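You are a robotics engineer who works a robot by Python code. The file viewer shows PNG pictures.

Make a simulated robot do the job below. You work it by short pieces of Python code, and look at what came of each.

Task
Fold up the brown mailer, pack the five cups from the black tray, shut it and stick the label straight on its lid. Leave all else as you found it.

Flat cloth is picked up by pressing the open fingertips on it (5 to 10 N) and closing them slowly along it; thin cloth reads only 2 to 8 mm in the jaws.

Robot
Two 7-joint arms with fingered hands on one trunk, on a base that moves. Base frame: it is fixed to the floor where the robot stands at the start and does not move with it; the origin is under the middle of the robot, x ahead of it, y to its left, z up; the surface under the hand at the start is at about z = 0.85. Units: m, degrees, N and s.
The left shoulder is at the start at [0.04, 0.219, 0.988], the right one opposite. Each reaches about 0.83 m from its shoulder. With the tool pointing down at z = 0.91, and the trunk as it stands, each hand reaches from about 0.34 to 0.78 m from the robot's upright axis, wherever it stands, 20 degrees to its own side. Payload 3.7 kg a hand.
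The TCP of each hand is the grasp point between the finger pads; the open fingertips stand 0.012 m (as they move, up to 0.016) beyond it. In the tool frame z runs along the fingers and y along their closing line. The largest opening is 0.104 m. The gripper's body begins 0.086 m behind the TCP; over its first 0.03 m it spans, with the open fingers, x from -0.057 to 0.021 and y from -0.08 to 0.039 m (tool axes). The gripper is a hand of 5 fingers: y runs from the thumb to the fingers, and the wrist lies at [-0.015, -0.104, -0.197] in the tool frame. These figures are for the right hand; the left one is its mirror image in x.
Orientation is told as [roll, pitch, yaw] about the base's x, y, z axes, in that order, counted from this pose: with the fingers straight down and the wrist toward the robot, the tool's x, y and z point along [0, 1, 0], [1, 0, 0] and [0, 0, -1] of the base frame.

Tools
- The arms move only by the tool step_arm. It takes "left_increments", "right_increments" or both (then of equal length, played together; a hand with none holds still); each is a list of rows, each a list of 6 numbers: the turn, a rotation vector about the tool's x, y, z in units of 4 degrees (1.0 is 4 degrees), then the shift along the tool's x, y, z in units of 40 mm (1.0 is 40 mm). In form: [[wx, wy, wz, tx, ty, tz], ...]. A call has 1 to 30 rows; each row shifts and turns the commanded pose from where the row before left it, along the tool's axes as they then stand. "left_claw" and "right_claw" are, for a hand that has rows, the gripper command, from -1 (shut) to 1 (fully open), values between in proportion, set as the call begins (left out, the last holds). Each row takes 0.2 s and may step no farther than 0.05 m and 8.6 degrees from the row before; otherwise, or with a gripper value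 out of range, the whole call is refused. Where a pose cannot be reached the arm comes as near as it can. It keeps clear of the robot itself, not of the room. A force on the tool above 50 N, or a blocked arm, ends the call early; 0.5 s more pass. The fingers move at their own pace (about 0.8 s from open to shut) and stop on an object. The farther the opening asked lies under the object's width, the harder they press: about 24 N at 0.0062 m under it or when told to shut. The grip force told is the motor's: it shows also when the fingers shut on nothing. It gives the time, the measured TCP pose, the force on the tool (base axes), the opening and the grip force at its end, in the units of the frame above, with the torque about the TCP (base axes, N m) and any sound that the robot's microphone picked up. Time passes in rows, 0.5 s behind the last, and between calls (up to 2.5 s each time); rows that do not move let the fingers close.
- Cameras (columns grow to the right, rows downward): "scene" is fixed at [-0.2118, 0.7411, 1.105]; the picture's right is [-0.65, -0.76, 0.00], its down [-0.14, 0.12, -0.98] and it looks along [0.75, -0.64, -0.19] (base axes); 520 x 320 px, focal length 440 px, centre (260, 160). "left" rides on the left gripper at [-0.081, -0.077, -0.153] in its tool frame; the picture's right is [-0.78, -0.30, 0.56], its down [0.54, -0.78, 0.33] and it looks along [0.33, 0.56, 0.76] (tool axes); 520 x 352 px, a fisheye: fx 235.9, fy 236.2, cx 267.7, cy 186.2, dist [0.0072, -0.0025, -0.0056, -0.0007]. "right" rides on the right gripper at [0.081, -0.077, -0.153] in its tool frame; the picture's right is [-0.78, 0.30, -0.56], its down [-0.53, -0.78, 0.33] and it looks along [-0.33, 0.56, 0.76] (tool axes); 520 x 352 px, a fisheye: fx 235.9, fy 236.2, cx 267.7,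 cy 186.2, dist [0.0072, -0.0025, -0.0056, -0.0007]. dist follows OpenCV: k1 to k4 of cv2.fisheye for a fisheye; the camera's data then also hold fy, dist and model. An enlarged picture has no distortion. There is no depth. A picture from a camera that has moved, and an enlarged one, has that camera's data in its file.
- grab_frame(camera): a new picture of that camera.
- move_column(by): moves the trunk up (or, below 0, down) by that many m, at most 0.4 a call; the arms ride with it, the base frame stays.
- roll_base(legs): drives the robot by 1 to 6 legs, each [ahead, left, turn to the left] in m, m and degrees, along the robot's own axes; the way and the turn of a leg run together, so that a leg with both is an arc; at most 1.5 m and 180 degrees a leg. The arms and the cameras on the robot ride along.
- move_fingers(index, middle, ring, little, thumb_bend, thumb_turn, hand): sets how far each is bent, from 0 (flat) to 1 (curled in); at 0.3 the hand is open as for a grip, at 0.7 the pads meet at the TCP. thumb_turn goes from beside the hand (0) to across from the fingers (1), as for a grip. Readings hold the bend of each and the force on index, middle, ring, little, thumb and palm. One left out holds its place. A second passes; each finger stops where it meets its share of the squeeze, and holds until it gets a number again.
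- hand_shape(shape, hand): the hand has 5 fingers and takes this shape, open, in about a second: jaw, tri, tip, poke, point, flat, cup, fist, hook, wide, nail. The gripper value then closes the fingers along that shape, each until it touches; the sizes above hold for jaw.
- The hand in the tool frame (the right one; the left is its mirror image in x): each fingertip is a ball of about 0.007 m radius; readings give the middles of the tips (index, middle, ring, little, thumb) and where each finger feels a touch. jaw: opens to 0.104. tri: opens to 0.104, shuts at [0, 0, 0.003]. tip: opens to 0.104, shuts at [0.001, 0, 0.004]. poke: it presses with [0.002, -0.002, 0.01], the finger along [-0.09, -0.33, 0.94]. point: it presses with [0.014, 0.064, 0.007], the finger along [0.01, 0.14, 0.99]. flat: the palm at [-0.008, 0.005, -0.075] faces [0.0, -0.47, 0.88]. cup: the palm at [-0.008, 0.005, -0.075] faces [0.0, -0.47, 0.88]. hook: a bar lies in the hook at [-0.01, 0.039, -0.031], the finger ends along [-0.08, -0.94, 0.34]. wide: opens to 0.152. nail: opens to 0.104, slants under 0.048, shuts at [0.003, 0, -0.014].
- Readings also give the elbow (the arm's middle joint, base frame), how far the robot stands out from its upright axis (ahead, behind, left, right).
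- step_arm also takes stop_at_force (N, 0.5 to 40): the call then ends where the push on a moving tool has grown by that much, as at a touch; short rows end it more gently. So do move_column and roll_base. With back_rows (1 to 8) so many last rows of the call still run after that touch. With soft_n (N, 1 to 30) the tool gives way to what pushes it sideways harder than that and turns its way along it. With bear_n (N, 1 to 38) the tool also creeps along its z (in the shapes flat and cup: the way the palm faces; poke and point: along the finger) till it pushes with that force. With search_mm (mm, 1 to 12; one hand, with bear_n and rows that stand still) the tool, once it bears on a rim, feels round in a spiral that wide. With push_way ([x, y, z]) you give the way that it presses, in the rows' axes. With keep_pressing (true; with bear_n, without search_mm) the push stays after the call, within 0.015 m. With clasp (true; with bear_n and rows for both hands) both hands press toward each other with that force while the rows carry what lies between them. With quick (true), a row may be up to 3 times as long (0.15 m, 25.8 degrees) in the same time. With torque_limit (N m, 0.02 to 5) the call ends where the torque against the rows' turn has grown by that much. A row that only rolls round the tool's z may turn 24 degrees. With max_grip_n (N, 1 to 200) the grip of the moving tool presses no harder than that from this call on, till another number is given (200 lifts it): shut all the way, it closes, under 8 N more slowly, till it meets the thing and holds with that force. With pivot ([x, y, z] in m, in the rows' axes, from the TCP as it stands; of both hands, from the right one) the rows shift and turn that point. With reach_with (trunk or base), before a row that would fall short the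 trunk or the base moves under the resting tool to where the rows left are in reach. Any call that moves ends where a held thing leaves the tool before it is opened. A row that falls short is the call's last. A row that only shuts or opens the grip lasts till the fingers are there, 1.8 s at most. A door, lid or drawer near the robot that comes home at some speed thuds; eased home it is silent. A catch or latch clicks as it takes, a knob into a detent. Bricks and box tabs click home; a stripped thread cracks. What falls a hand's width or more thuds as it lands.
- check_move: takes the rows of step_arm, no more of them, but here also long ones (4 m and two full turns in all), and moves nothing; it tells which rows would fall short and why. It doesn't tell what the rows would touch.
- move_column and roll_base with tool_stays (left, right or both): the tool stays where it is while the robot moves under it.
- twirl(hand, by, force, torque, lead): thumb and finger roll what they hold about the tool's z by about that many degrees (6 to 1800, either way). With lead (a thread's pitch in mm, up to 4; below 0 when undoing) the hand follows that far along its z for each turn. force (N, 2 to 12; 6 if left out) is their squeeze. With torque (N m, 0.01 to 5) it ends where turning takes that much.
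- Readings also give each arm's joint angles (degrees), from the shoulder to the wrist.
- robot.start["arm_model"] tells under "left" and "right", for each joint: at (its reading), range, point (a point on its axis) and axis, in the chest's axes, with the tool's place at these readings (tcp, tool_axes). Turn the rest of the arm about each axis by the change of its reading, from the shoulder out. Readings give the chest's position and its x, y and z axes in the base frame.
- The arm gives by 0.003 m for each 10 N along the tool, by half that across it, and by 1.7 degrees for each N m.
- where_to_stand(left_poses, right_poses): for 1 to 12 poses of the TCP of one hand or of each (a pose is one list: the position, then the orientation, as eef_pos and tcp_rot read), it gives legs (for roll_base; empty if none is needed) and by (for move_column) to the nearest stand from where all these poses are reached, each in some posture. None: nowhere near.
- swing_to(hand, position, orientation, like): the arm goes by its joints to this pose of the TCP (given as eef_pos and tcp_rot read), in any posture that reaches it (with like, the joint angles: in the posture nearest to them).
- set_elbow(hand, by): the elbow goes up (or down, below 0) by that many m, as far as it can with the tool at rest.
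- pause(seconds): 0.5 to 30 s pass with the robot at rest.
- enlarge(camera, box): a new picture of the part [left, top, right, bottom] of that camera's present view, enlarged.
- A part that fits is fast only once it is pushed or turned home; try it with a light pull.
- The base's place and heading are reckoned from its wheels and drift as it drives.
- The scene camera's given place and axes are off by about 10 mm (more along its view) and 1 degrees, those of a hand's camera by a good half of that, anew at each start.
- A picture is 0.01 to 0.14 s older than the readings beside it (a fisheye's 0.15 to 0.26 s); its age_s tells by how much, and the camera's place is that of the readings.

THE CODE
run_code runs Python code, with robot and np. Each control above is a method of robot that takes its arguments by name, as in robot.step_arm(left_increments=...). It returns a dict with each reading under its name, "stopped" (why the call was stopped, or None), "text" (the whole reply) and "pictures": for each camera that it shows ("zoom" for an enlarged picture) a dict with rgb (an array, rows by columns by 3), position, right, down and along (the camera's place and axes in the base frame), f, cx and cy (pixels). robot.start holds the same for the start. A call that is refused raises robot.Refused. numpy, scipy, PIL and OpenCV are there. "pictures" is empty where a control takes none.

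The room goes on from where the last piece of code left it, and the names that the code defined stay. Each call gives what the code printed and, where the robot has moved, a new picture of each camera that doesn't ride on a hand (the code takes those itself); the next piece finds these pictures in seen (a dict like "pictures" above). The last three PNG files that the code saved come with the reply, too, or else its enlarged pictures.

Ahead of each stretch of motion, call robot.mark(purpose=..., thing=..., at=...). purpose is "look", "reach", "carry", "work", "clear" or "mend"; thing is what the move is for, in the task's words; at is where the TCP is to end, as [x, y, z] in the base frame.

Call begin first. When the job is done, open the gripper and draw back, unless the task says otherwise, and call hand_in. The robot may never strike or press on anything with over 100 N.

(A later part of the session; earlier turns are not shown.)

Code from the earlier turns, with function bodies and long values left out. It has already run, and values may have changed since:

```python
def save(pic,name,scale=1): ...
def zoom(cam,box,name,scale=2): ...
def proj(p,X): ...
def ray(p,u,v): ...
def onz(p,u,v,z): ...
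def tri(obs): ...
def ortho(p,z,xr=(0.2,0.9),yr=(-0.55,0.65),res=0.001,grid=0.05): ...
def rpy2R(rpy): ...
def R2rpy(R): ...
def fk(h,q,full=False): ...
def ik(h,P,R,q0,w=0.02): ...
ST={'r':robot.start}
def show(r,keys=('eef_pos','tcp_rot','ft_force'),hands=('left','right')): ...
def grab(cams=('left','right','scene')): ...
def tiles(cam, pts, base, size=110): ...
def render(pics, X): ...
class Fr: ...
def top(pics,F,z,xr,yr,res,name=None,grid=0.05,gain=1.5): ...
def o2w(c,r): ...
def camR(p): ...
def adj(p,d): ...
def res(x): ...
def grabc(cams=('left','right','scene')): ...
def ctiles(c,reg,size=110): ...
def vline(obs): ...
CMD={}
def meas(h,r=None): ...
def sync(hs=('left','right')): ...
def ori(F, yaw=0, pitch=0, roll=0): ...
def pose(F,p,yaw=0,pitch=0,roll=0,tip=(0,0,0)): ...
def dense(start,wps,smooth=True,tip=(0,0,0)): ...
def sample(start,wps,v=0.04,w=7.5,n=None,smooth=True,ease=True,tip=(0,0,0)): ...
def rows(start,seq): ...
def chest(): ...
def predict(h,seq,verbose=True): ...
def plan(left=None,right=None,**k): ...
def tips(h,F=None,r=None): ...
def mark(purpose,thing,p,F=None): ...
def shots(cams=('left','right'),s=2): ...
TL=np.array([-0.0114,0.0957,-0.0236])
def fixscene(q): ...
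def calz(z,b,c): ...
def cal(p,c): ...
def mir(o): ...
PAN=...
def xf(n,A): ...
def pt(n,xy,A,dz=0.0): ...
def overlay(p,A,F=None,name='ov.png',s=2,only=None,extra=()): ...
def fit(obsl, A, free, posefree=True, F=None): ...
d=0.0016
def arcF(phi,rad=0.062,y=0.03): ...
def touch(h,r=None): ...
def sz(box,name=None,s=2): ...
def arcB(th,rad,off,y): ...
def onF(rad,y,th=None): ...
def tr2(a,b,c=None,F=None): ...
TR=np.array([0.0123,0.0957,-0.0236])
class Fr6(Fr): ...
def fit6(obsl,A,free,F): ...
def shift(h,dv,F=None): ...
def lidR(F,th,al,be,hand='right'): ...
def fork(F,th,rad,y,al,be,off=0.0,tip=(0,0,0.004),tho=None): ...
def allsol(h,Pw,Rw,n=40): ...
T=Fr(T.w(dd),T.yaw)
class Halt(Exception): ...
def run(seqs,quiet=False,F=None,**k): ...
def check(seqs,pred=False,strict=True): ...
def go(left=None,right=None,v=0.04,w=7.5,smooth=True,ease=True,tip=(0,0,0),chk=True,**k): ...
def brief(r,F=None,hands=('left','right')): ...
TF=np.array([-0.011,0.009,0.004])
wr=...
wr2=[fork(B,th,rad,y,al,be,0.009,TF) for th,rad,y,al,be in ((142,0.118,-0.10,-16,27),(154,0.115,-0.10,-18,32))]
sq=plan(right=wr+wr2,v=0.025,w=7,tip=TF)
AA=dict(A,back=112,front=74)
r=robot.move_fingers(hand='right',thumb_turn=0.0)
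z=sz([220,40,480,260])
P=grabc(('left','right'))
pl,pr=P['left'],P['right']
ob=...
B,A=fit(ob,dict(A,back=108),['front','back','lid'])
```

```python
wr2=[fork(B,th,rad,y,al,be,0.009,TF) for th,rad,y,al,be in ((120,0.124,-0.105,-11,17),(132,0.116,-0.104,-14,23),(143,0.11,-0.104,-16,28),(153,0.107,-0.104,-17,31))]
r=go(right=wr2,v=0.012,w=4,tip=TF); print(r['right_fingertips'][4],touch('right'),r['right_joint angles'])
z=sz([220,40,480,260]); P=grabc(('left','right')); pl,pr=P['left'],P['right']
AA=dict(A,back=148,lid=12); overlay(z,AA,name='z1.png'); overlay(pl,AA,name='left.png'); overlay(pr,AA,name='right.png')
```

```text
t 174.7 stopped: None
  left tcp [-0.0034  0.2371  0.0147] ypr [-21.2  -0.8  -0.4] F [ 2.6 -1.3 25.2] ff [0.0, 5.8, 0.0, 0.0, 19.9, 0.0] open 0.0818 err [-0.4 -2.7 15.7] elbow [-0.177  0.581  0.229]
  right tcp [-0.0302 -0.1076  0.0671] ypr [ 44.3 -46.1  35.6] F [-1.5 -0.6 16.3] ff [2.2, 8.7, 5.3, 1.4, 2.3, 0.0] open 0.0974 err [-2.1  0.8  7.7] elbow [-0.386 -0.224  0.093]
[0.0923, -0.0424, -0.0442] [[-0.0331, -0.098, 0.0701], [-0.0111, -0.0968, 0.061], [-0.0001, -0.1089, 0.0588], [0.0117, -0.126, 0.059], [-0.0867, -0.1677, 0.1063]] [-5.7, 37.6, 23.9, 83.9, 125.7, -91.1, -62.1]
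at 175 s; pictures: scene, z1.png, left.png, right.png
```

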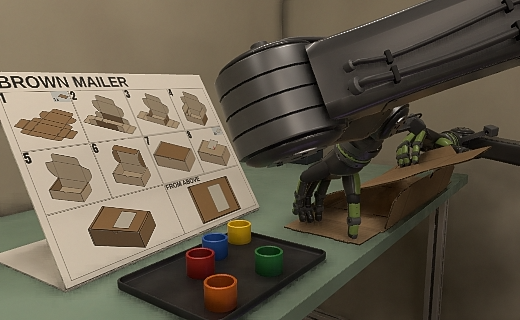

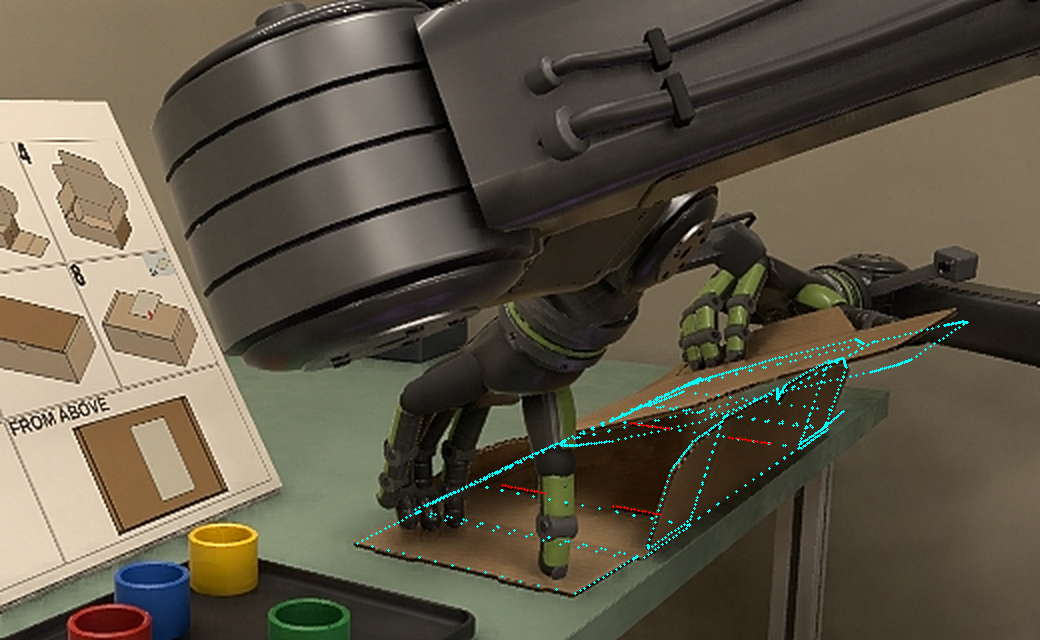

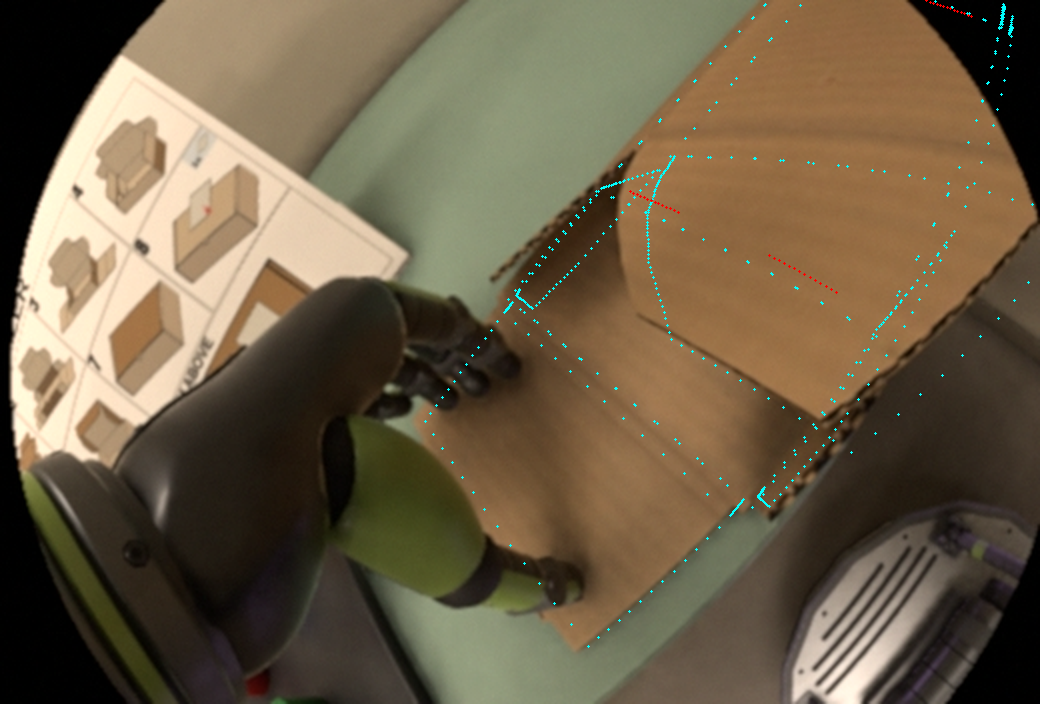

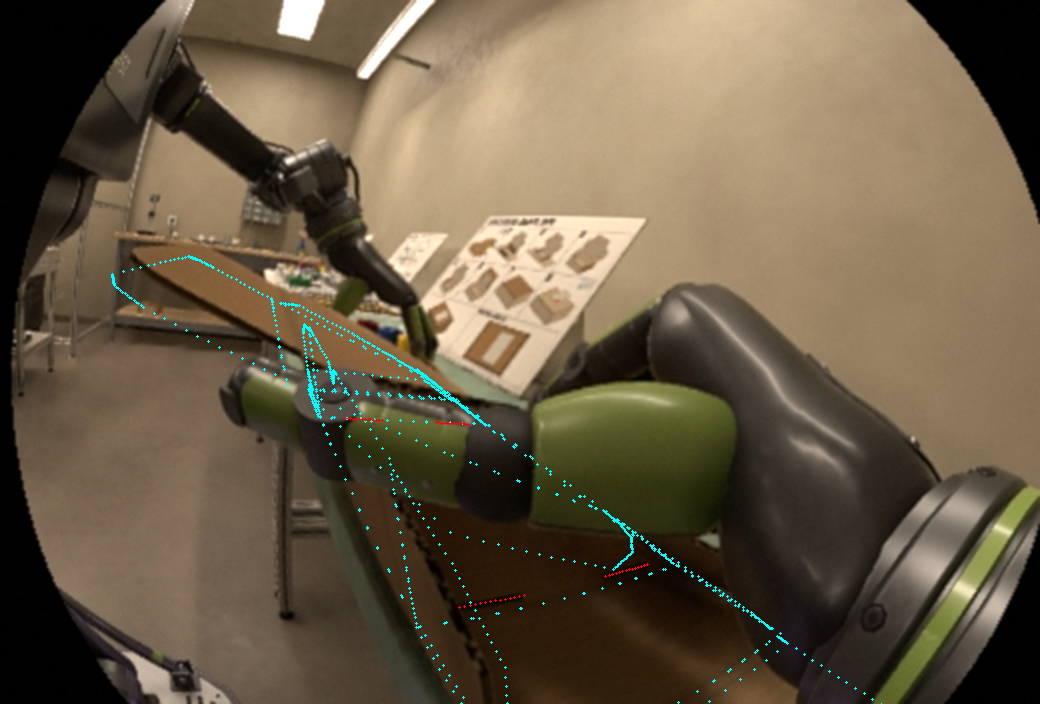

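```python
mark('clear','brown mailer back wall',[0.12,-0.23,0.14])
wr3=[fork(B,th,rad,y,al,be,0.009,TF) for th,rad,y,al,be in ((138,0.114,-0.106,-14,24),(118,0.124,-0.11,-10,14),(98,0.132,-0.118,-4,4),(80,0.136,-0.126,1,-4),(64,0.138,-0.14,4,-9),(62,0.14,-0.215,5,-12))]
r=go(right=wr3,v=0.03,w=7,tip=TF); print(r['right_fingertips'][4],touch('right'),r['right_joint angles'])
z=sz([220,40,480,260]); P=grabc(('left','right')); pl,pr=P['left'],P['right']
AA=dict(A,back=70,lid=8); overlay(z,AA,name='z1.png'); overlay(pl,AA,name='left.png'); overlay(pr,AA,name='right.png')
```

```text
t 176.6 stopped: stopped in row 7 (right hand): the held thing left the tool; the commanded pose is now the measured one
  left tcp [-0.0011  0.2375  0.0142] ypr [-21.2  -0.4  -0.5] F [-0.1  0.1  6.3] ff [0.0, 0.0, 0.0, 0.0, 5.5, 0.1] open 0.0753 err [ 1.9 -2.4 15.2] elbow [-0.178  0.578  0.233]
  right tcp [ 0.0054 -0.1115  0.1105] ypr [ 19.6 -30.2  67.7] F [0.4 0.2 0.4] ff [0.1, 0.0, 0.6, 0.1, 0.0, 0.1] open 0.1045 err [0. 0. 0.] elbow [-0.366 -0.233  0.104]
  !! stopped in row 7 (right hand): the held thing left the tool; the commanded pose is now the measured one
Traceback (most recent call last):
  File "code74", line 4, in <module>
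    r=go(right=wr3,v=0.03,w=7,tip=TF); print(r['right_fingertips'][4],touch('right'),r['right_joint angles'])
  File "code59", line 33, in go
    return run(sq,**k)
  File "code59", line 13, in run
    brief(r,F); raise Halt('stopped or short')
                ^^^^^^^^^^^^^^^^^^^^^^^^^^^^^^
Halt: stopped or short
at 177 s; pictures: scene
```

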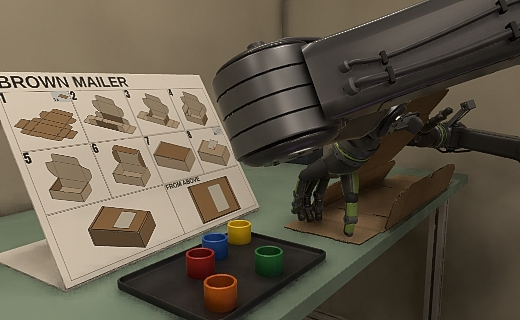

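```python
sync()
r=go(left=[shift('left',[0,0,-0.006])],v=0.006)
r=go(right=wr3[2:],v=0.03,w=7,tip=TF); print(r['right_fingertips'][4],touch('right'),r['right_joint angles'])
z=sz([220,40,480,260]); P=grabc(('left','right')); pl,pr=P['left'],P['right']
AA=dict(A,back=70,lid=8); overlay(z,AA,name='z1.png'); overlay(pl,AA,name='left.png'); overlay(pr,AA,name='right.png')
```

```text
t 177.3 stopped: stopped in row 1 (left hand): the held thing left the tool; the commanded pose is now the measured one
  left tcp [-0.0012  0.2372  0.0137] ypr [-21.2  -0.4  -0.5] F [-0.6 -0.6  0.8] ff [0.0, 0.1, 0.1, 0.1, 0.0, 0.0] open 0.0815 err [0. 0. 0.] elbow [-0.176  0.58   0.228]
  right tcp [ 0.0059 -0.1114  0.1102] ypr [ 19.6 -30.2  67.7] F [0.6 0.2 1.7] ff [0.1, 0.0, 0.7, 0.0, 0.0, 0.0] open 0.1119 err [ 0.5  0.1 -0.3] elbow [-0.366 -0.233  0.104]
  !! stopped in row 1 (left hand): the held thing left the tool; the commanded pose is now the measured one
Traceback (most recent call last):
  File "code75", line 3, in <module>
    r=go(left=[shift('left',[0,0,-0.006])],v=0.006)
  File "code59", line 33, in go
    return run(sq,**k)
  File "code59", line 13, in run
    brief(r,F); raise Halt('stopped or short')
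                ^^^^^^^^^^^^^^^^^^^^^^^^^^^^^^
Halt: stopped or short
at 177 s; pictures: scene
```

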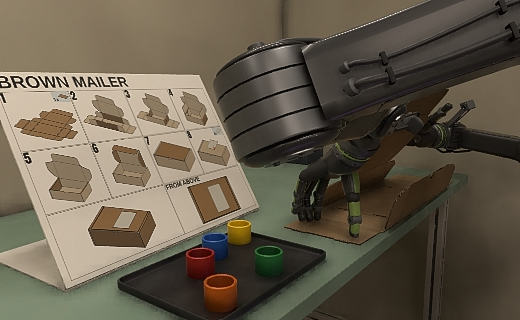

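```python
sync()
r=go(left=[shift('left',[0,0,-0.007])],v=0.007)
r=go(right=wr3[2:],v=0.03,w=7,tip=TF); print(r['right_fingertips'][4],touch('right'),r['right_joint angles'])
z=sz([220,40,480,260]); P=grabc(('left','right')); pl,pr=P['left'],P['right']
AA=dict(A,back=70,lid=8); overlay(z,AA,name='z1.png'); overlay(pl,AA,name='left.png'); overlay(pr,AA,name='right.png')
```

```text
t 178.0 stopped: None
  left tcp [-0.0003  0.2357  0.0142] ypr [-21.2  -0.7  -0.4] F [-0.3  1.3 10.9] ff [0.1, 5.8, 0.0, 0.0, 4.1, 0.0] open 0.0812 err [ 0.9 -1.5  7.5] elbow [-0.177  0.581  0.23 ]
  right tcp [ 0.0053 -0.1115  0.1104] ypr [ 19.4 -30.3  67.6] F [ 1.3 -0.5  0.5] ff [0.3, 0.0, 0.8, 0.0, 0.0, 0.0] open 0.117 err [-0.6 -0.2  0.2] elbow [-0.366 -0.233  0.104]
t 181.6 stopped: None
  left tcp [-0.0008  0.2358  0.0146] ypr [-21.3  -0.7  -0.4] F [-1.7  1.4 11.6] ff [0.0, 5.3, 0.1, 0.1, 6.2, 0.1] open 0.0818 err [ 0.4 -1.4  7.9] elbow [-0.18   0.579  0.228]
  right tcp [ 0.1457 -0.2169  0.1383] ypr [-13.7  28.   88.7] F [-0.1 -0.2 -0.4] ff [0.0, 0.0, 0.1, 0.0, 0.0, 0.0] open 0.1225 err [-1.8  1.   2.9] elbow [-0.317 -0.293  0.186]
[0.1077, -0.0291, -0.0799] None [13.8, 59.3, -0.4, 66.6, 126.1, -61.1, 33.6]
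at 182 s; pictures: scene, z1.png, left.png, right.png
```

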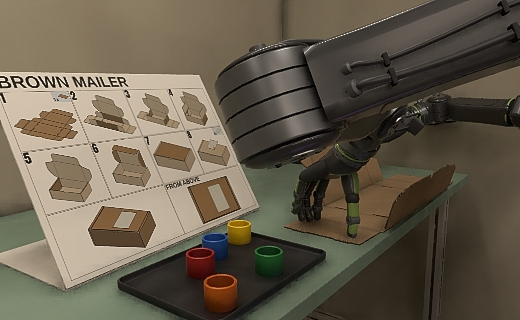

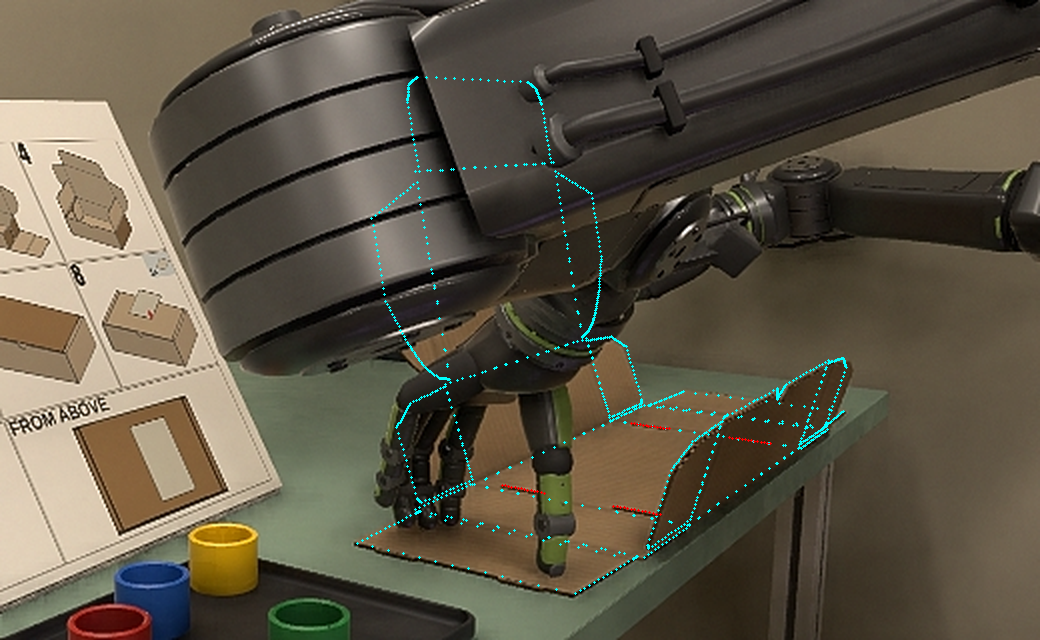

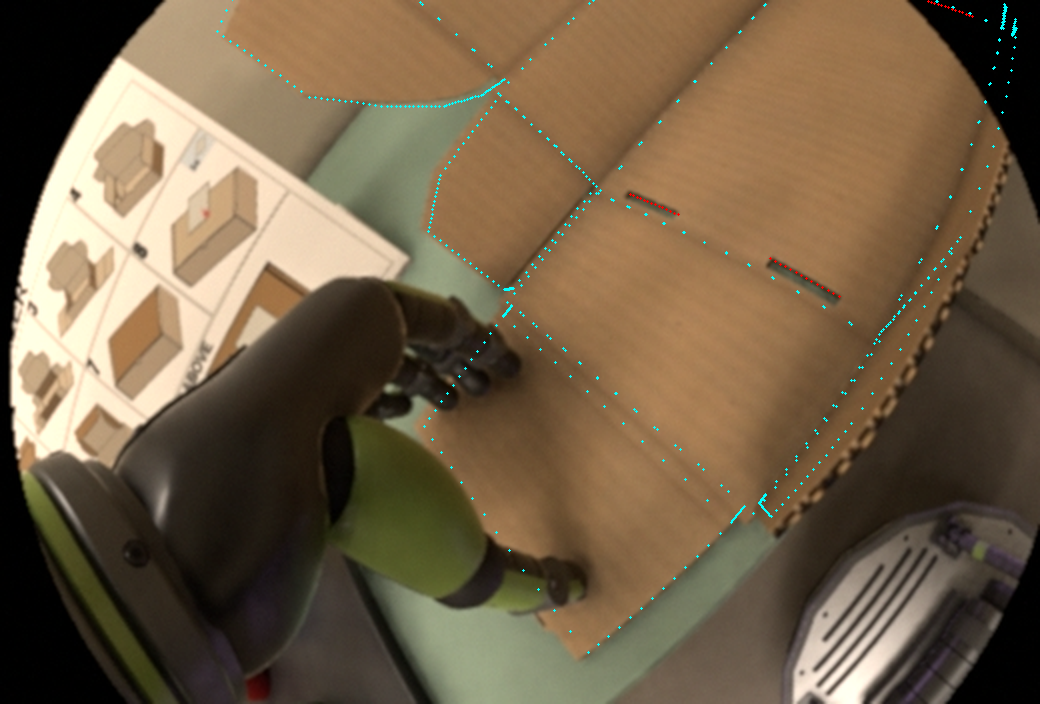

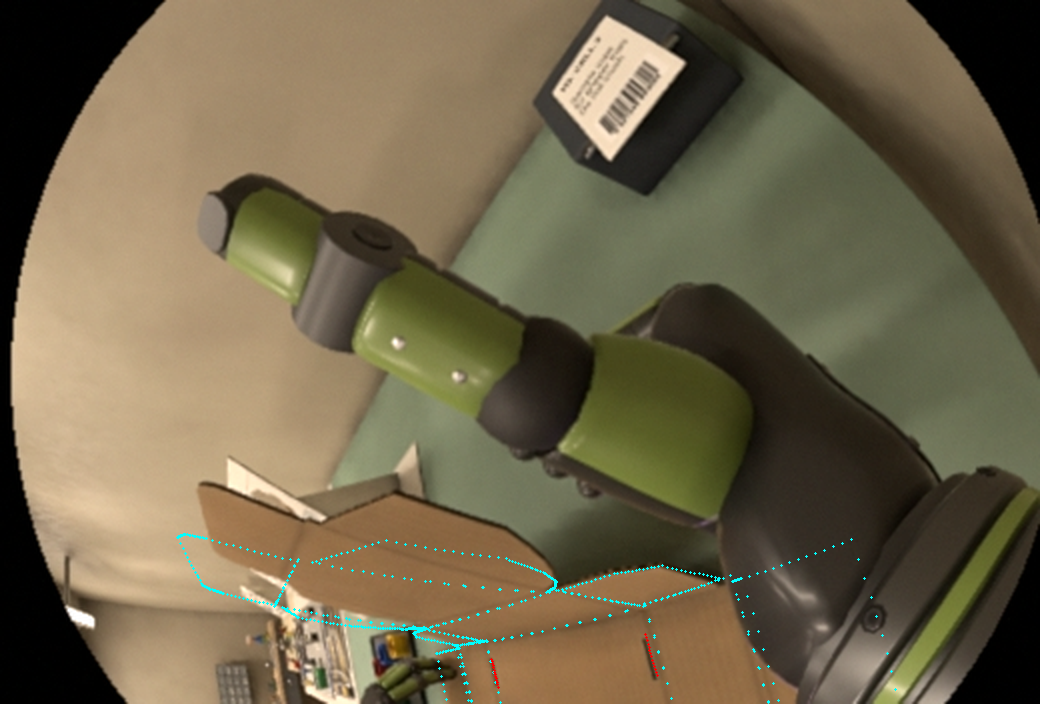

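```python
ob=[(pl,(653,205),'base',(0.041,0.115),d),(pl,(804,281),'base',(-0.041,0.115),d),(pl,(581,660),'inL',(-0.0712,0.274),d),(pl,(426,232),'eBL',(0.133,0.1915),d),(pl,(301,96),'dustL',(0.217,0.1755),d),(pl,(220,36),'dustL',(0.273,0.1755),d),
(z,(575,594),'inL',(-0.0712,0.274),d),(z,(853,362),'eFR',(-0.133,-0.1915),0),(z,(846,410),'inR',(-0.0712,-0.274),d),(pr,(650,659),'base',(0.041,-0.115),d),(pr,(661,566),'eBR',(0.133,-0.1915),d),(pr,(557,590),'lid',(0.152,-0.111),d),(pr,(394,494),'dustR',(0.273,-0.1755),0),(pr,(312,520),'lid',(0.3025,-0.111),0)]
B,A=fit(ob,dict(A,back=70,lid=0),['front','back','lid','dustR','dustL'])
r=robot.move_fingers(hand='right',index=0,middle=1,ring=1,little=1); ST['r']=r
def earpt(n,phi,wall=None,h=0.04,out=0.052,off=0.009):
    AA=dict(A); AA[n]=phi; w='front' if n[1]=='F' else 'back'
    if wall is not None: AA[w]=wall
    sx=-1 if n[1]=='F' else 1; sy=1 if n[2]=='L' else -1
    return pt(n,(sx*(0.0772+h),sy*(0.1187+out)),AA,-off)
for n in ('eBR','eFR'): print([np.round(earpt(n,ph,w),3) for ph,w in ((0,70),(20,80),(60,78),(100,70),(136,66))])
```

```text
origin in T [-0.0475 -0.0003  0.    ] yaw in T -0.06 {'front': 75.8, 'back': 65.0, 'lid': 5.5, 'dustR': -2.5, 'dustL': 10.6} res [1.  0.5 1.1 0.6 4.  0.9 1.1 5.5 1.1 0.4 0.8 5.6 1.  1.8]
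[array([ 0.099, -0.171,  0.036]), array([ 0.075, -0.171,  0.043]), array([ 0.046, -0.152,  0.049]), array([ 0.041, -0.119,  0.057]), array([ 0.055, -0.088,  0.056])]
[array([-0.099, -0.171,  0.036]), array([-0.075, -0.171,  0.043]), array([-0.046, -0.152,  0.049]), array([-0.041, -0.119,  0.057]), array([-0.055, -0.088,  0.056])]
at 183 s; pictures: scene
```

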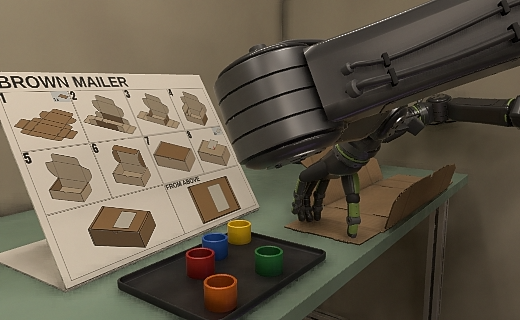

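```python
import inspect
print(PAN)
P=shots(('left','right','scene'))
overlay(P['right'],A,name='right.png')
```

```text
{'base': (None, None, None, [(-0.0772, -0.121), (-0.0772, 0.121), (0.0772, 0.121), (0.0772, -0.121)]), 'front': ('base', (-0.0772, 0), (0, 1, 0), [(-0.0772, -0.1187), (-0.0772, 0.1187), (-0.151, 0.1187), (-0.151, 0.01), (-0.141, 0), (-0.151, -0.01), (-0.151, -0.1187)]), 'back': ('base', (0.0772, 0), (0, -1, 0), [(0.0772, -0.1187), (0.0772, 0.1187), (0.1505, 0.1187), (0.1505, -0.1187)]), 'lid': ('back', (0.1505, 0), (0, -1, 0), [(0.1505, -0.111), (0.1505, 0.111), (0.3025, 0.111), (0.3025, -0.111)]), 'tuck': ('lid', (0.3025, 0), (0, -1, 0), [(0.3025, -0.106), (0.3025, 0.106), (0.352, 0.106), (0.365, 0.1), (0.3705, 0.087), (0.3705, -0.087), (0.365, -0.1), (0.352, -0.106)]), 'eFL': ('front', (0, 0.1187), (1, 0, 0), [(-0.0805, 0.1187), (-0.0805, 0.188), (-0.084, 0.1915), (-0.133, 0.1915), (-0.1455, 0.167), (-0.149, 0.1187)]), 'eBL': ('back', (0, 0.1187), (1, 0, 0), [(0.0805, 0.1187), (0.0805, 0.188), (0.084, 0.1915), (0.133, 0.1915), (0.1455, 0.167), (0.149, 0.1187)]), 'dustL': ('lid', (0, 0.111), (1, 0, 0), [(0.153, 0.111), (0.156, 0.125), (0.166, 0.141), (0.186, 0.158), (0.217, 0.1755), (0.273, 0.1755), (0.295, 0.111)]), 'outL': ('base', (0, 0.1212), (1, 0, 0), [(-0.0785, 0.1212), (0.0785, 0.1212), (0.0785, 0.1955), (-0.0785, 0.1955)]), 'brL': ('outL', (0, 0.1955), (1, 0, 0), [(-0.0745, 0.1955), (0.0745, 0.1955), (0.0745, 0.2025), (-0.0745, 0.2025)]), 'inL': ('brL', (0, 0.2025), (1, 0, 0), [(-0.0745, 0.2025), (0.0745, 0.2025), (0.0712, 0.274), (-0.0712, 0.274)]), 'eFR': ('front', (0, -0.1187), (-1, 0, 0), [(-0.0805, -0.1187), (-0.0805, -0.188), (-0.084, -0.1915), (-0.133, -0.1915), (-0.1455, -0.167), (-0.149, -0.1187)]), 'eBR': ('back', (0, -0.1187), (-1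, 0, 0), [(0.0805, -0.1187), (0.0805, -0.188), (0.084, -0.1915), (0.133, -0.1915), (0.1455, -0.167), (0.149, -0.1187)]), 'dustR': ('lid', (0, -0.111), (-1, 0, 0), [(0.153, -0.111), (0.156, -0.125), (0.166, -0.141), (0.186, -0.158), (0.217, -0.1755), (0.273, -0.1755), (0.295, -0.111)]), 'outR': ('base', (0, -0.1212), (-1, 0, 0), [(-0.0785, -0.1212), (0.0785, -0.1212), (0.0785, -0.1955), (-0.0785, -0.1955)]), 'brR': ('outR', (0, -0.1955), (-1, 0, 0), [(-0.0745, -0.1955), (0.0745, -0.1955), (0.0745, -0.2025), (-0.0745, -0.2025)]), 'inR': ('brR', (0, -0.2025), (-1, 0, 0), [(-0.0745, -0.2025), (0.0745, -0.2025), (0.0712, -0.274), (-0.0712, -0.274)])}
at 183 s; pictures: left.png, scene.png, right.png
```

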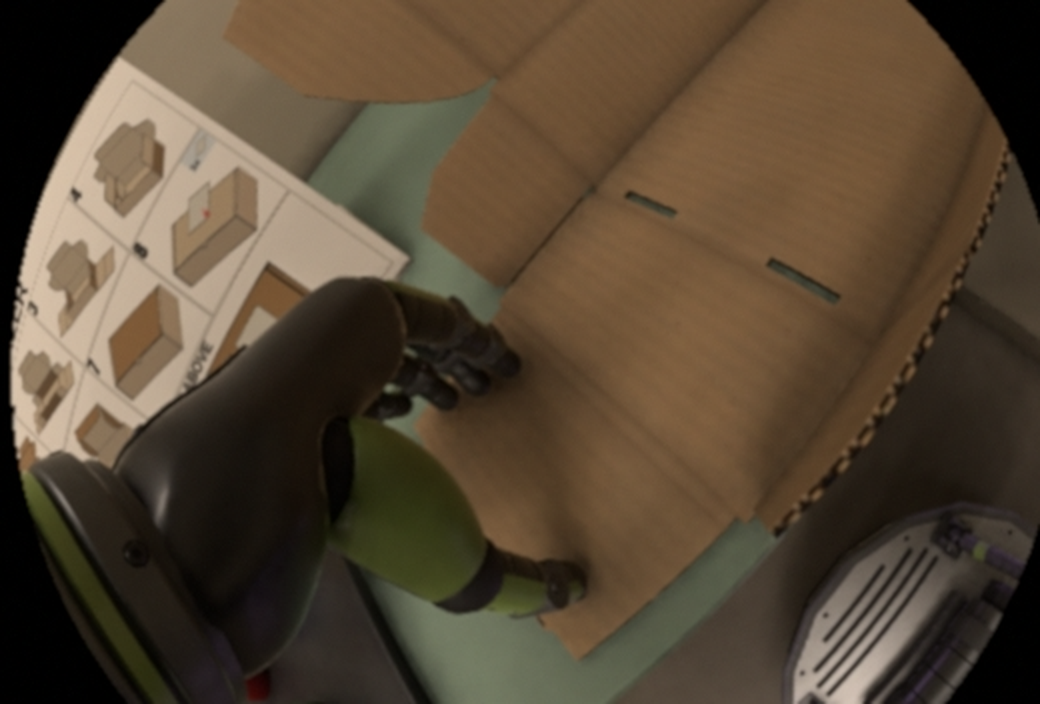

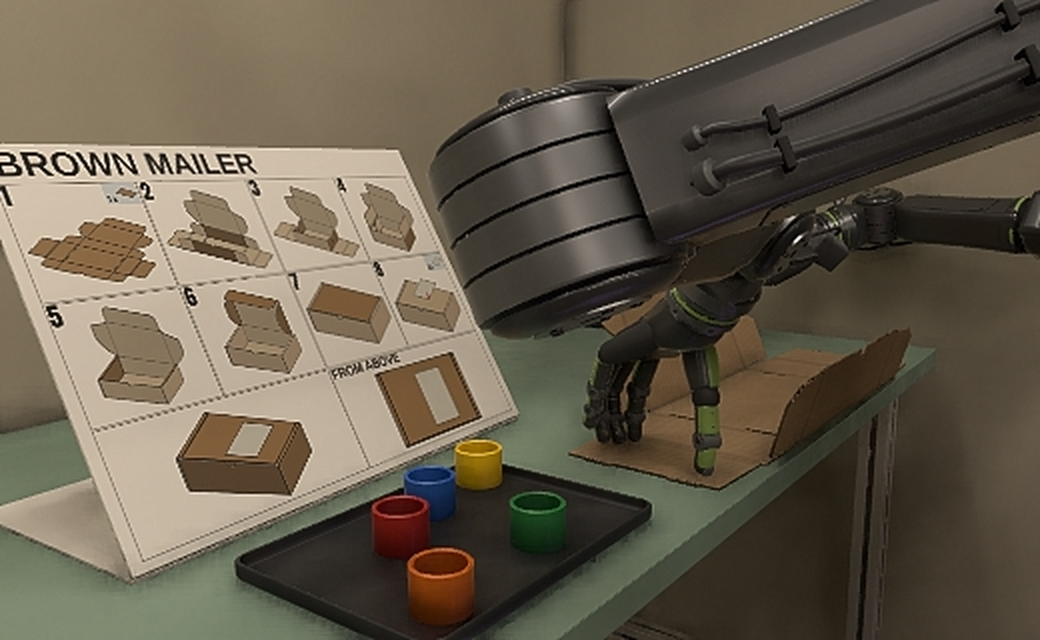

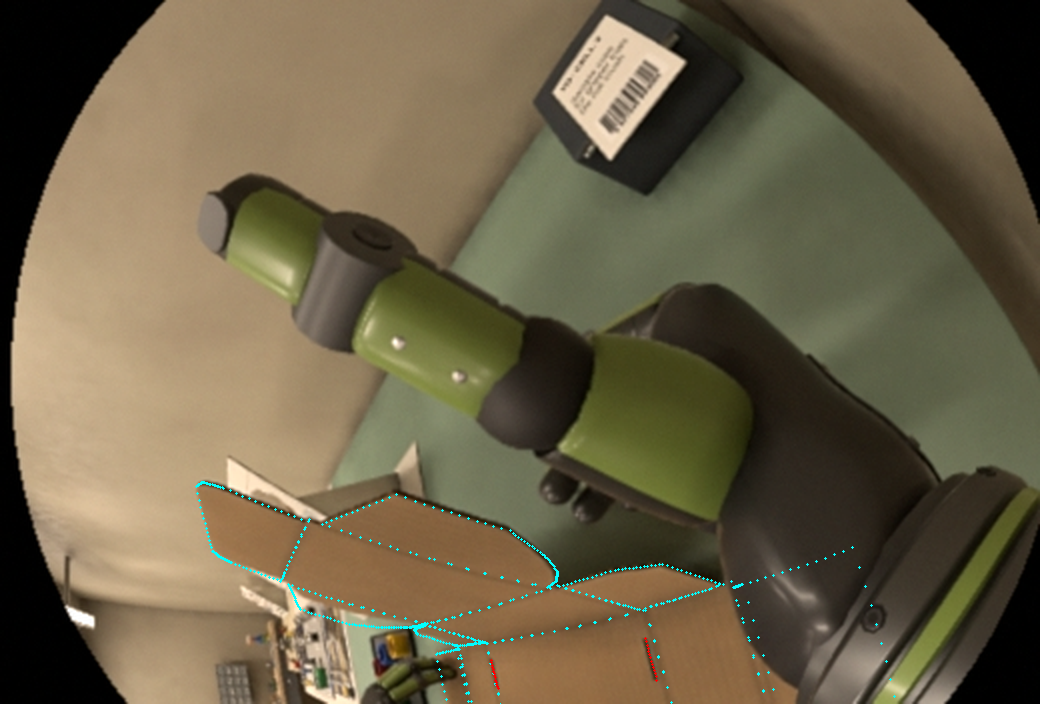

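```python
Pm,Rm=meas('right')
for t in [TR,(0.0063,0.0242,0.0063),(0.006,0.059,0.003)]:
    print((proj(P['right'],(Pm+Rm@np.array(t))[None])+.5)*2)
print(robot.start['arm_model']['right'])
for n,walls in (('eBR',[66,74,74,70,66,62,58]),('eFR',[76,84,84,80,76,72,68])):
    print(n,[np.round(earpt(n,ph,w),3).tolist() for ph,w in zip([0,20,45,70,90,112,135],walls)])
```

```text
[[604.0849 263.2164]]
[[533.5112 410.8681]]
[[560.3953 348.4427]]
{'at': [89.61, 36.44, -35.99, 89.62, 57.04, -115.28, 31.23], 'range': [[-66.0, 170.0], [-23.0, 147.0], [-147.0, 147.0], [2.0, 144.0], [-164.0, 164.0], [-115.0, 115.0], [-172.0, 172.0]], 'point': [[0.0381, -0.15, 0.0008], [0.0381, -0.2185, 0.0008], [0.1146, -0.275, 0.0005], [0.3003, -0.3975, 0.0158], [0.3499, -0.3654, 0.0913], [0.4212, -0.272, 0.252], [0.4545, -0.272, 0.2081]], 'axis': [[0.0, -1.0, 0.0006], [-0.0048, -0.0006, -1.0], [0.8044, -0.594, -0.0035], [-0.4778, -0.6505, 0.5904], [0.3582, 0.4693, 0.8071], [0.4131, -0.8549, 0.3138], [0.6041, -0.0007, -0.7969]], 'slides': [False, False, False, False, False, False, False], 'tcp': [0.5262, -0.2572, 0.055], 'tool_axes': [[0.0001, 1.0, -0.0007], [1.0, -0.0001, 0.0028], [0.0028, -0.0007, -1.0]]}
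eBR [[0.102, -0.171, 0.035], [0.079, -0.171, 0.043], [0.059, -0.162, 0.049], [0.048, -0.145, 0.055], [0.046, -0.128, 0.059], [0.05, -0.108, 0.061], [0.062, -0.088, 0.059]]
eFR [[-0.096, -0.171, 0.038], [-0.072, -0.171, 0.043], [-0.051, -0.162, 0.045], [-0.039, -0.145, 0.049], [-0.036, -0.128, 0.053], [-0.041, -0.108, 0.056], [-0.052, -0.088, 0.055]]
at 183 s; pictures: none, as the robot has not moved
```

```python
def PR(p,yaw,pitch=10,roll=0): return pose(B,p,yaw,pitch,roll,tip=TR)
w1=[PR((0.165,-0.195,0.10),40,15,45),PR((0.135,-0.176,0.055),80,12,5),PR((0.120,-0.172,0.036),85,12)]
w2=[PR((0.102,-0.171,0.035),85,12),PR((0.079,-0.171,0.043),85,12),PR((0.059,-0.162,0.049),85,10),PR((0.048,-0.145,0.055),82,8),PR((0.046,-0.128,0.058),80,6),PR((0.050,-0.108,0.059),77,5),PR((0.060,-0.088,0.057),75,5)]
w3=[PR((0.035,-0.125,0.065),80,7),PR((-0.02,-0.16,0.10),85,10),PR((-0.095,-0.174,0.105),88,12),PR((-0.122,-0.172,0.07),90,12),PR((-0.114,-0.171,0.04),90,12)]
w4=[PR((-0.096,-0.171,0.038),90,12),PR((-0.072,-0.171,0.043),90,12),PR((-0.051,-0.162,0.045),90,10),PR((-0.039,-0.145,0.049),90,8),PR((-0.036,-0.128,0.053),90,6),PR((-0.041,-0.108,0.055),90,5),PR((-0.052,-0.088,0.054),90,5)]
sq=plan(right=w1+w2+w3+w4,tip=TR)
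o=predict('right',sq['right'])
for x in o[::3]: print(np.round(x[0]),round(x[1],4),np.round(x[3],3),np.round(x[4],3))
print(B.l(CMD['right'][0]+CMD['right'][1]@np.array(TR)))
print(robot.check_move(right_increments=rows(CMD['right'],sq['right'][1::2])[:30])['text'])
```

```text
right n 36 max err 0.0039 1.1 q end [ 39.  88. -55. 102. 118. -68. -83.] elbow [-0.3472 -0.3388  0.3245] wrist [-0.0726 -0.2726  0.2445] min y elbow/wrist -0.341 -0.430
[ 17.  59.  -2.  63. 125. -66.  29.] 0.0 [-0.308 -0.29   0.185] [-0.034 -0.395  0.176]
[ 30.  58.  -9.  50. 120. -85.  10.] 0.0 [-0.272 -0.283  0.198] [-0.013 -0.42   0.185]
[  49.   55.  -20.   34.  108. -102.  -11.] 0.0 [-0.222 -0.268  0.226] [ 0.022 -0.43   0.205]
[  73.   46.  -36.    7.   91. -111.  -41.] 0.001 [-0.158 -0.231  0.285] [ 0.06  -0.421  0.236]
[  77.   44.  -41.    7.   83. -110.  -61.] 0.0039 [-0.146 -0.219  0.298] [ 0.083 -0.399  0.261]
[  78.   42.  -47.    7.   81. -106.  -81.] 0.0026 [-0.137 -0.208  0.301] [ 0.1   -0.378  0.268]
[  70.   48.  -49.   28.   86. -100.  -90.] 0.0 [-0.163 -0.234  0.274] [ 0.105 -0.352  0.265]
[ 52.  63. -44.  61.  96. -91. -89.] 0.0 [-0.244 -0.291  0.253] [ 0.047 -0.333  0.254]
[ 39.  74. -43.  87. 107. -74. -69.] 0.0 [-0.297 -0.319  0.268] [-0.007 -0.276  0.25 ]
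[ 37.  90. -43.  92. 117. -80. -83.] 0.0 [-0.353 -0.34   0.336] [-0.061 -0.33   0.307]
[ 36. 106. -61. 105. 125. -64. -97.] 0.0 [-0.407 -0.336  0.401] [-0.142 -0.332  0.275]
[ 40.  87. -54.  92. 118. -74. -90.] 0.0 [-0.343 -0.338  0.32 ] [-0.059 -0.317  0.248]
[ 0.2338 -0.2621  0.1013]
right hand would fall short: row 6, 7, 8 (row 6: the arm is stretched; short by 0.009 m and 11.0 degrees; another posture of the arm reaches the last pose; with reach_with the robot looks for a place from which the rows are in reach)
right fingertips at the last pose, as now bent (base frame): [[0.296, -0.223, 0.883], [0.317, -0.251, 0.898], [0.332, -0.249, 0.9], [0.346, -0.234, 0.904], [0.204, -0.288, 0.973]]
at 183 s; pictures: scene
```

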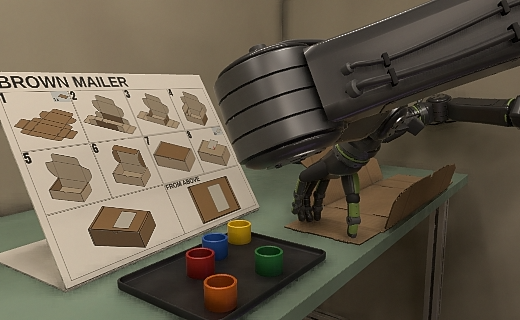

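```python
B2=Fr(B.w([-0.041,0,0]),B.yaw)
c,Rc=chest()
def q_at(h,P_,R_,q0=None):
    q0=np.array(ST['r'][h+'_joint angles']) if q0 is None else q0
    q,e,a=ik(h,Rc.T@(P_-c),Rc.T@R_,q0); pts=fk(h,q,True)[2]@Rc.T+c
    return q,e,a,T.l(pts[3]),T.l(pts[5])
for yaw in (60,75,90):
    for pitch in (5,15,25):
        q,e,a,el,wr=q_at('right',*pose(B2,(0.125,-0.168,0.036),yaw,pitch,0,tip=TR),np.array([52,63,-44,61,96,-91,-89.]))
        print(yaw,pitch,np.round(q),round(e,4),np.round(el,3),np.round(wr,3))
print('wing')
for yaw in (10,25,40):
    for pitch in (-10,0,10):
        q,e,a,el,wr=q_at('right',*pose(B2,(-0.062,-0.25,-0.02),yaw,pitch,0,tip=TR),np.array([30,74,-43,107,107,-54,-39.]))
        print(yaw,pitch,np.round(q),round(e,4),np.round(el,3),np.round(wr,3))
print('left wing')
for yaw in (-10,-25,-40):
    for pitch in (-10,0,10):
        q,e,a,el,wr=q_at('left',*pose(B2,(-0.062,0.25,-0.02),yaw,pitch,0,tip=TL))
        print(yaw,pitch,np.round(q),round(e,4),np.round(el,3),np.round(wr,3))
```

```text
60 5 [ 36.  79. -46.  80. 113. -64. -68.] 0.0 [-0.32  -0.329  0.287] [-0.032 -0.342  0.226]
60 15 [ 41.  77. -46.  83.  99. -73. -57.] 0.0 [-0.306 -0.325  0.283] [-0.014 -0.31   0.256]
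60 25 [ 47.  73. -46.  85.  87. -84. -49.] 0.0 [-0.285 -0.316  0.273] [ 0.006 -0.276  0.278]
75 5 [ 42.  68. -41.  65. 105. -82. -84.] 0.0 [-0.274 -0.306  0.25 ] [ 0.015 -0.353  0.226]
75 15 [ 47.  68. -44.  72.  96. -84. -75.] 0.0 [-0.269 -0.306  0.259] [ 0.024 -0.319  0.256]
75 25 [ 52.  67. -46.  77.  86. -89. -67.] 0.0 [-0.258 -0.302  0.263] [ 0.034 -0.28   0.278]
90 5 [  54.   57.  -44.   48.   98.  -95. -101.] 0.0 [-0.218 -0.272  0.242] [ 0.063 -0.353  0.226]
90 15 [ 55.  60. -46.  60.  91. -93. -92.] 0.0 [-0.228 -0.282  0.252] [ 0.063 -0.317  0.256]
90 25 [ 57.  61. -49.  69.  84. -94. -84.] 0.0 [-0.229 -0.285  0.258] [ 0.063 -0.276  0.278]
wing
10 -10 [ 11. 107. -98. 114.  89.  43. -10.] 0.0 [-0.389 -0.335  0.409] [-0.37  -0.316  0.116]
10 0 [ 19. 113. -96. 119.  92.  23. -11.] 0.0 [-0.41  -0.325  0.439] [-0.343 -0.312  0.154]
10 10 [ 15. 118. -86. 122. 106.   8. -20.] 0.0 [-0.407 -0.317  0.463] [-0.311 -0.306  0.186]
25 -10 [  94.  127. -136.  102.  148.  -29.  -99.] 0.0 [-0.553 -0.299  0.311] [-0.345 -0.371  0.116]
25 0 [  80.  123. -125.  109.  132.  -24.  -76.] 0.0 [-0.532 -0.311  0.352] [-0.321 -0.359  0.154]
25 10 [  46.  116. -100.  113.  134.  -16.  -66.] 0.0 [-0.465 -0.323  0.421] [-0.291 -0.345  0.186]
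40 -10 [  94.  117. -136.   90.  155.  -43. -111.] 0.0 [-0.502 -0.323  0.315] [-0.308 -0.417  0.116]
40 0 [  72.  113. -119.   98.  150.  -35. -100.] 0.0 [-0.481 -0.329  0.362] [-0.287 -0.4    0.154]
40 10 [  51.  113. -100.  104.  137.  -31.  -82.] 0.0 [-0.456 -0.33   0.4  ] [-0.261 -0.378  0.186]
left wing
-10 -10 [  33.   38. -111.  140.  -28.  -96.   90.] 0.0 [-0.302  0.601  0.114] [-0.369  0.315  0.116]
-10 0 [ 25.  38. -93. 144. -13. -98.  77.] 0.0015 [-0.328  0.598  0.099] [-0.342  0.309  0.152]
-10 10 [  10.   29.  -67.  144.   -1. -107.   56.] 0.0066 [-0.376  0.554  0.058] [-0.304  0.298  0.182]
-25 -10 [  39.   51. -112.  142.  -26.  -73.   83.] 0.0 [-0.312  0.657  0.169] [-0.345  0.37   0.116]
-25 0 [ -5.  42. -54. 144.  -3. -75.  39.] 0.0089 [-0.449  0.612  0.092] [-0.315  0.356  0.147]
-25 10 [ 22.  42. -70. 144.  16. -91.  51.] 0.0104 [-0.34   0.617  0.11 ] [-0.278  0.339  0.18 ]
-40 -10 [  43.   62. -106.  139.  -16.  -47.   70.] 0.0 [-0.337  0.692  0.214] [-0.307  0.416  0.116]
-40 0 [  52.   59. -107.  143.    5.  -57.   61.] 0.0 [-0.304  0.683  0.224] [-0.286  0.399  0.154]
-40 10 [ 29.  53. -71. 144.  27. -76.  38.] 0.001 [-0.336  0.66   0.159] [-0.26   0.377  0.185]
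at 183 s; pictures: none, as the robot has not moved
```

```python
WR=np.array([-0.015,-0.104,-0.197])
wl=[pose(B,(-0.001,0.228,0.036),-21),pose(B,(-0.005,0.12,0.038),-18),pose(B,(-0.012,0.01,0.032),-15),pose(B,(-0.022,-0.0135,0.026),-15)]
wr=[pose(B,(0.105,-0.205,0.095),70,15,0,tip=TR)]
sq=plan(left=wl,right=wr,tip={'right':WR})
o=predict('right',sq['right']); o2=predict('left',sq['left'])
for (p_,R_),x in zip(sq['right'],o): print(np.round(B.l(p_+R_@np.array(TR)),3),np.round(B.l(p_+R_@np.array([0.108,-0.029,-0.08])),3),np.round(x[4],3))
check(sq)
```

```text
right n 20 max err 0.0000 0.0 q end [ 49.  63. -25.  64.  83. -99. -74.] elbow [-0.2478 -0.2928  0.2498] wrist [ 0.0319 -0.3542  0.3146] min y elbow/wrist -0.296 -0.388
left n 20 max err 0.0000 0.0 q end [ 67. -17. -93.  85.  31. -87.  83.] elbow [-0.1446  0.3205  0.2197] wrist [-0.1665  0.0278  0.2232] min y elbow/wrist 0.321 0.028
[ 0.231 -0.253  0.106] [ 0.155 -0.289  0.25 ] [-0.034 -0.388  0.18 ]
[ 0.226 -0.237  0.114] [ 0.145 -0.27   0.257] [-0.03  -0.386  0.188]
[ 0.219 -0.222  0.121] [ 0.134 -0.252  0.261] [-0.027 -0.385  0.195]
[ 0.212 -0.209  0.126] [ 0.122 -0.237  0.264] [-0.023 -0.383  0.202]
[ 0.203 -0.196  0.13 ] [ 0.108 -0.222  0.265] [-0.02  -0.381  0.209]
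[ 0.194 -0.185  0.132] [ 0.095 -0.21   0.264] [-0.016 -0.379  0.217]
[ 0.184 -0.175  0.133] [ 0.08  -0.201  0.262] [-0.013 -0.377  0.224]
[ 0.174 -0.167  0.133] [ 0.066 -0.193  0.258] [-0.009 -0.375  0.231]
[ 0.164 -0.161  0.132] [ 0.052 -0.188  0.253] [-0.005 -0.374  0.238]
[ 0.154 -0.157  0.13 ] [ 0.038 -0.186  0.247] [-0.002 -0.372  0.246]
[ 0.144 -0.155  0.127] [ 0.026 -0.186  0.24 ] [ 0.002 -0.37   0.253]
[ 0.136 -0.154  0.123] [ 0.014 -0.188  0.233] [ 0.005 -0.368  0.26 ]
[ 0.127 -0.156  0.119] [ 0.003 -0.193  0.225] [ 0.009 -0.366  0.268]
[ 0.12  -0.159  0.115] [-0.006 -0.2    0.217] [ 0.012 -0.364  0.275]
[ 0.114 -0.164  0.111] [-0.013 -0.209  0.209] [ 0.016 -0.362  0.282]
[ 0.11  -0.171  0.106] [-0.018 -0.221  0.202] [ 0.02  -0.361  0.289]
[ 0.106 -0.179  0.102] [-0.022 -0.234  0.195] [ 0.023 -0.359  0.297]
[ 0.105 -0.189  0.099] [-0.023 -0.248  0.189] [ 0.027 -0.357  0.304]
[ 0.104 -0.2    0.096] [-0.022 -0.264  0.184] [ 0.03  -0.355  0.311]
[ 0.105 -0.205  0.095] [-0.021 -0.272  0.182] [ 0.032 -0.354  0.315]
every row is in reach
at 183 s; pictures: scene
```

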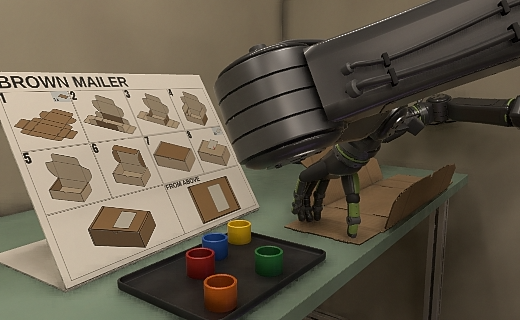

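```python
for mid in [((0.175,-0.205,0.13),25,28,45),((0.17,-0.205,0.13),20,25,35)]:
    wr=[pose(B,*mid,tip=TR),pose(B,(0.105,-0.203,0.095),68,18,0,tip=TR)]
    sq=plan(left=wl,right=wr,tip={'right':TR})
    o=predict('right',sq['right'])
    for (p_,R_),x in list(zip(sq['right'],o))[::2]: print(np.round(B.l(p_+R_@np.array(TR)),3),np.round(B.l(p_+R_@np.array([0.108,-0.029,-0.08])),3),np.round(x[4],3),np.round(x[0]))
check(sq)
sq2=plan(left=wl+[pose(B,(-0.063,-0.0135,0.026),-15)]); predict('left',sq2['left']); check(sq2,strict=False)
```

```text
right n 21 max err 0.0000 0.0 q end [ 53.  66. -35.  67.  87. -96. -69.] elbow [-0.2543 -0.301   0.266 ] wrist [ 0.0311 -0.3404  0.322 ] min y elbow/wrist -0.301 -0.411
[ 0.231 -0.257  0.105] [ 0.158 -0.294  0.25 ] [-0.032 -0.394  0.184] [ 18.  59.  -3.  64. 125. -65.  31.]
[ 0.219 -0.241  0.115] [ 0.151 -0.271  0.264] [-0.014 -0.406  0.212] [ 28.  61.  -9.  58. 120. -78.  24.]
[ 0.208 -0.227  0.122] [ 0.142 -0.249  0.274] [ 0.009 -0.411  0.242] [ 39.  60. -16.  52. 113. -90.  16.]
[ 0.196 -0.215  0.127] [ 0.132 -0.229  0.281] [ 0.033 -0.408  0.271] [  51.   58.  -23.   45.  105. -100.    6.]
[ 0.183 -0.208  0.13 ] [ 0.118 -0.213  0.283] [ 0.058 -0.398  0.3  ] [  62.   56.  -30.   40.   96. -108.   -5.]
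[ 0.17  -0.204  0.13 ] [ 0.096 -0.205  0.28 ] [ 0.07  -0.386  0.318] [  67.   55.  -35.   39.   90. -112.  -17.]
[ 0.156 -0.201  0.127] [ 0.064 -0.208  0.267] [ 0.068 -0.378  0.323] [  65.   56.  -35.   44.   88. -111.  -29.]
[ 0.143 -0.2    0.122] [ 0.036 -0.216  0.249] [ 0.062 -0.368  0.327] [  63.   58.  -36.   49.   87. -108.  -40.]
[ 0.129 -0.199  0.114] [ 0.011 -0.228  0.229] [ 0.054 -0.357  0.328] [  60.   61.  -36.   56.   87. -105.  -51.]
[ 0.115 -0.201  0.104] [-0.01  -0.246  0.205] [ 0.042 -0.347  0.326] [  56.   64.  -35.   62.   86. -100.  -61.]
[ 0.105 -0.203  0.095] [-0.022 -0.261  0.187] [ 0.031 -0.34   0.322] [ 53.  66. -35.  67.  87. -96. -69.]
right n 21 max err 0.0000 0.0 q end [ 51.  65. -32.  67.  85. -97. -69.] elbow [-0.2532 -0.2993  0.2618] wrist [ 0.0311 -0.3404  0.322 ] min y elbow/wrist -0.299 -0.401
[ 0.231 -0.258  0.105] [ 0.157 -0.293  0.25 ] [-0.033 -0.392  0.184] [ 17.  60.  -3.  64. 125. -65.  31.]
[ 0.219 -0.242  0.114] [ 0.148 -0.266  0.264] [-0.019 -0.4    0.214] [ 24.  62.  -8.  62. 120. -75.  25.]
[ 0.207 -0.228  0.122] [ 0.136 -0.241  0.273] [-0.003 -0.401  0.245] [ 33.  63. -13.  59. 114. -84.  18.]
[ 0.195 -0.217  0.127] [ 0.122 -0.218  0.277] [ 0.015 -0.394  0.276] [ 42.  62. -19.  57. 107. -92.  10.]
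[ 0.182 -0.209  0.129] [ 0.106 -0.199  0.277] [ 0.031 -0.381  0.305] [ 50.  62. -24.  57.  99. -99.   2.]
[ 0.169 -0.205  0.13 ] [ 0.085 -0.186  0.273] [ 0.044 -0.364  0.33 ] [  56.   61.  -29.   58.   92. -104.   -6.]
[ 0.155 -0.202  0.128] [ 0.055 -0.194  0.261] [ 0.043 -0.362  0.332] [  56.   61.  -30.   58.   90. -105.  -20.]
[ 0.142 -0.2    0.123] [ 0.028 -0.206  0.244] [ 0.043 -0.358  0.332] [  56.   62.  -31.   59.   88. -104.  -34.]
[ 0.129 -0.2    0.115] [ 0.005 -0.223  0.225] [ 0.041 -0.352  0.33 ] [  55.   63.  -32.   62.   87. -102.  -47.]
[ 0.115 -0.201  0.104] [-0.012 -0.244  0.203] [ 0.036 -0.345  0.326] [  53.   64.  -32.   65.   86. -100.  -60.]
[ 0.105 -0.203  0.095] [-0.022 -0.261  0.187] [ 0.031 -0.34   0.322] [ 51.  65. -32.  67.  85. -97. -69.]
every row is in reach
left n 9 max err 0.0000 0.0 q end [ 65. -18. -94.  91.  29. -93.  88.] elbow [-0.1495  0.3154  0.2124] wrist [-0.2075  0.0278  0.2232] min y elbow/wrist 0.315 0.025
every row is in reach
at 183 s; pictures: scene
```

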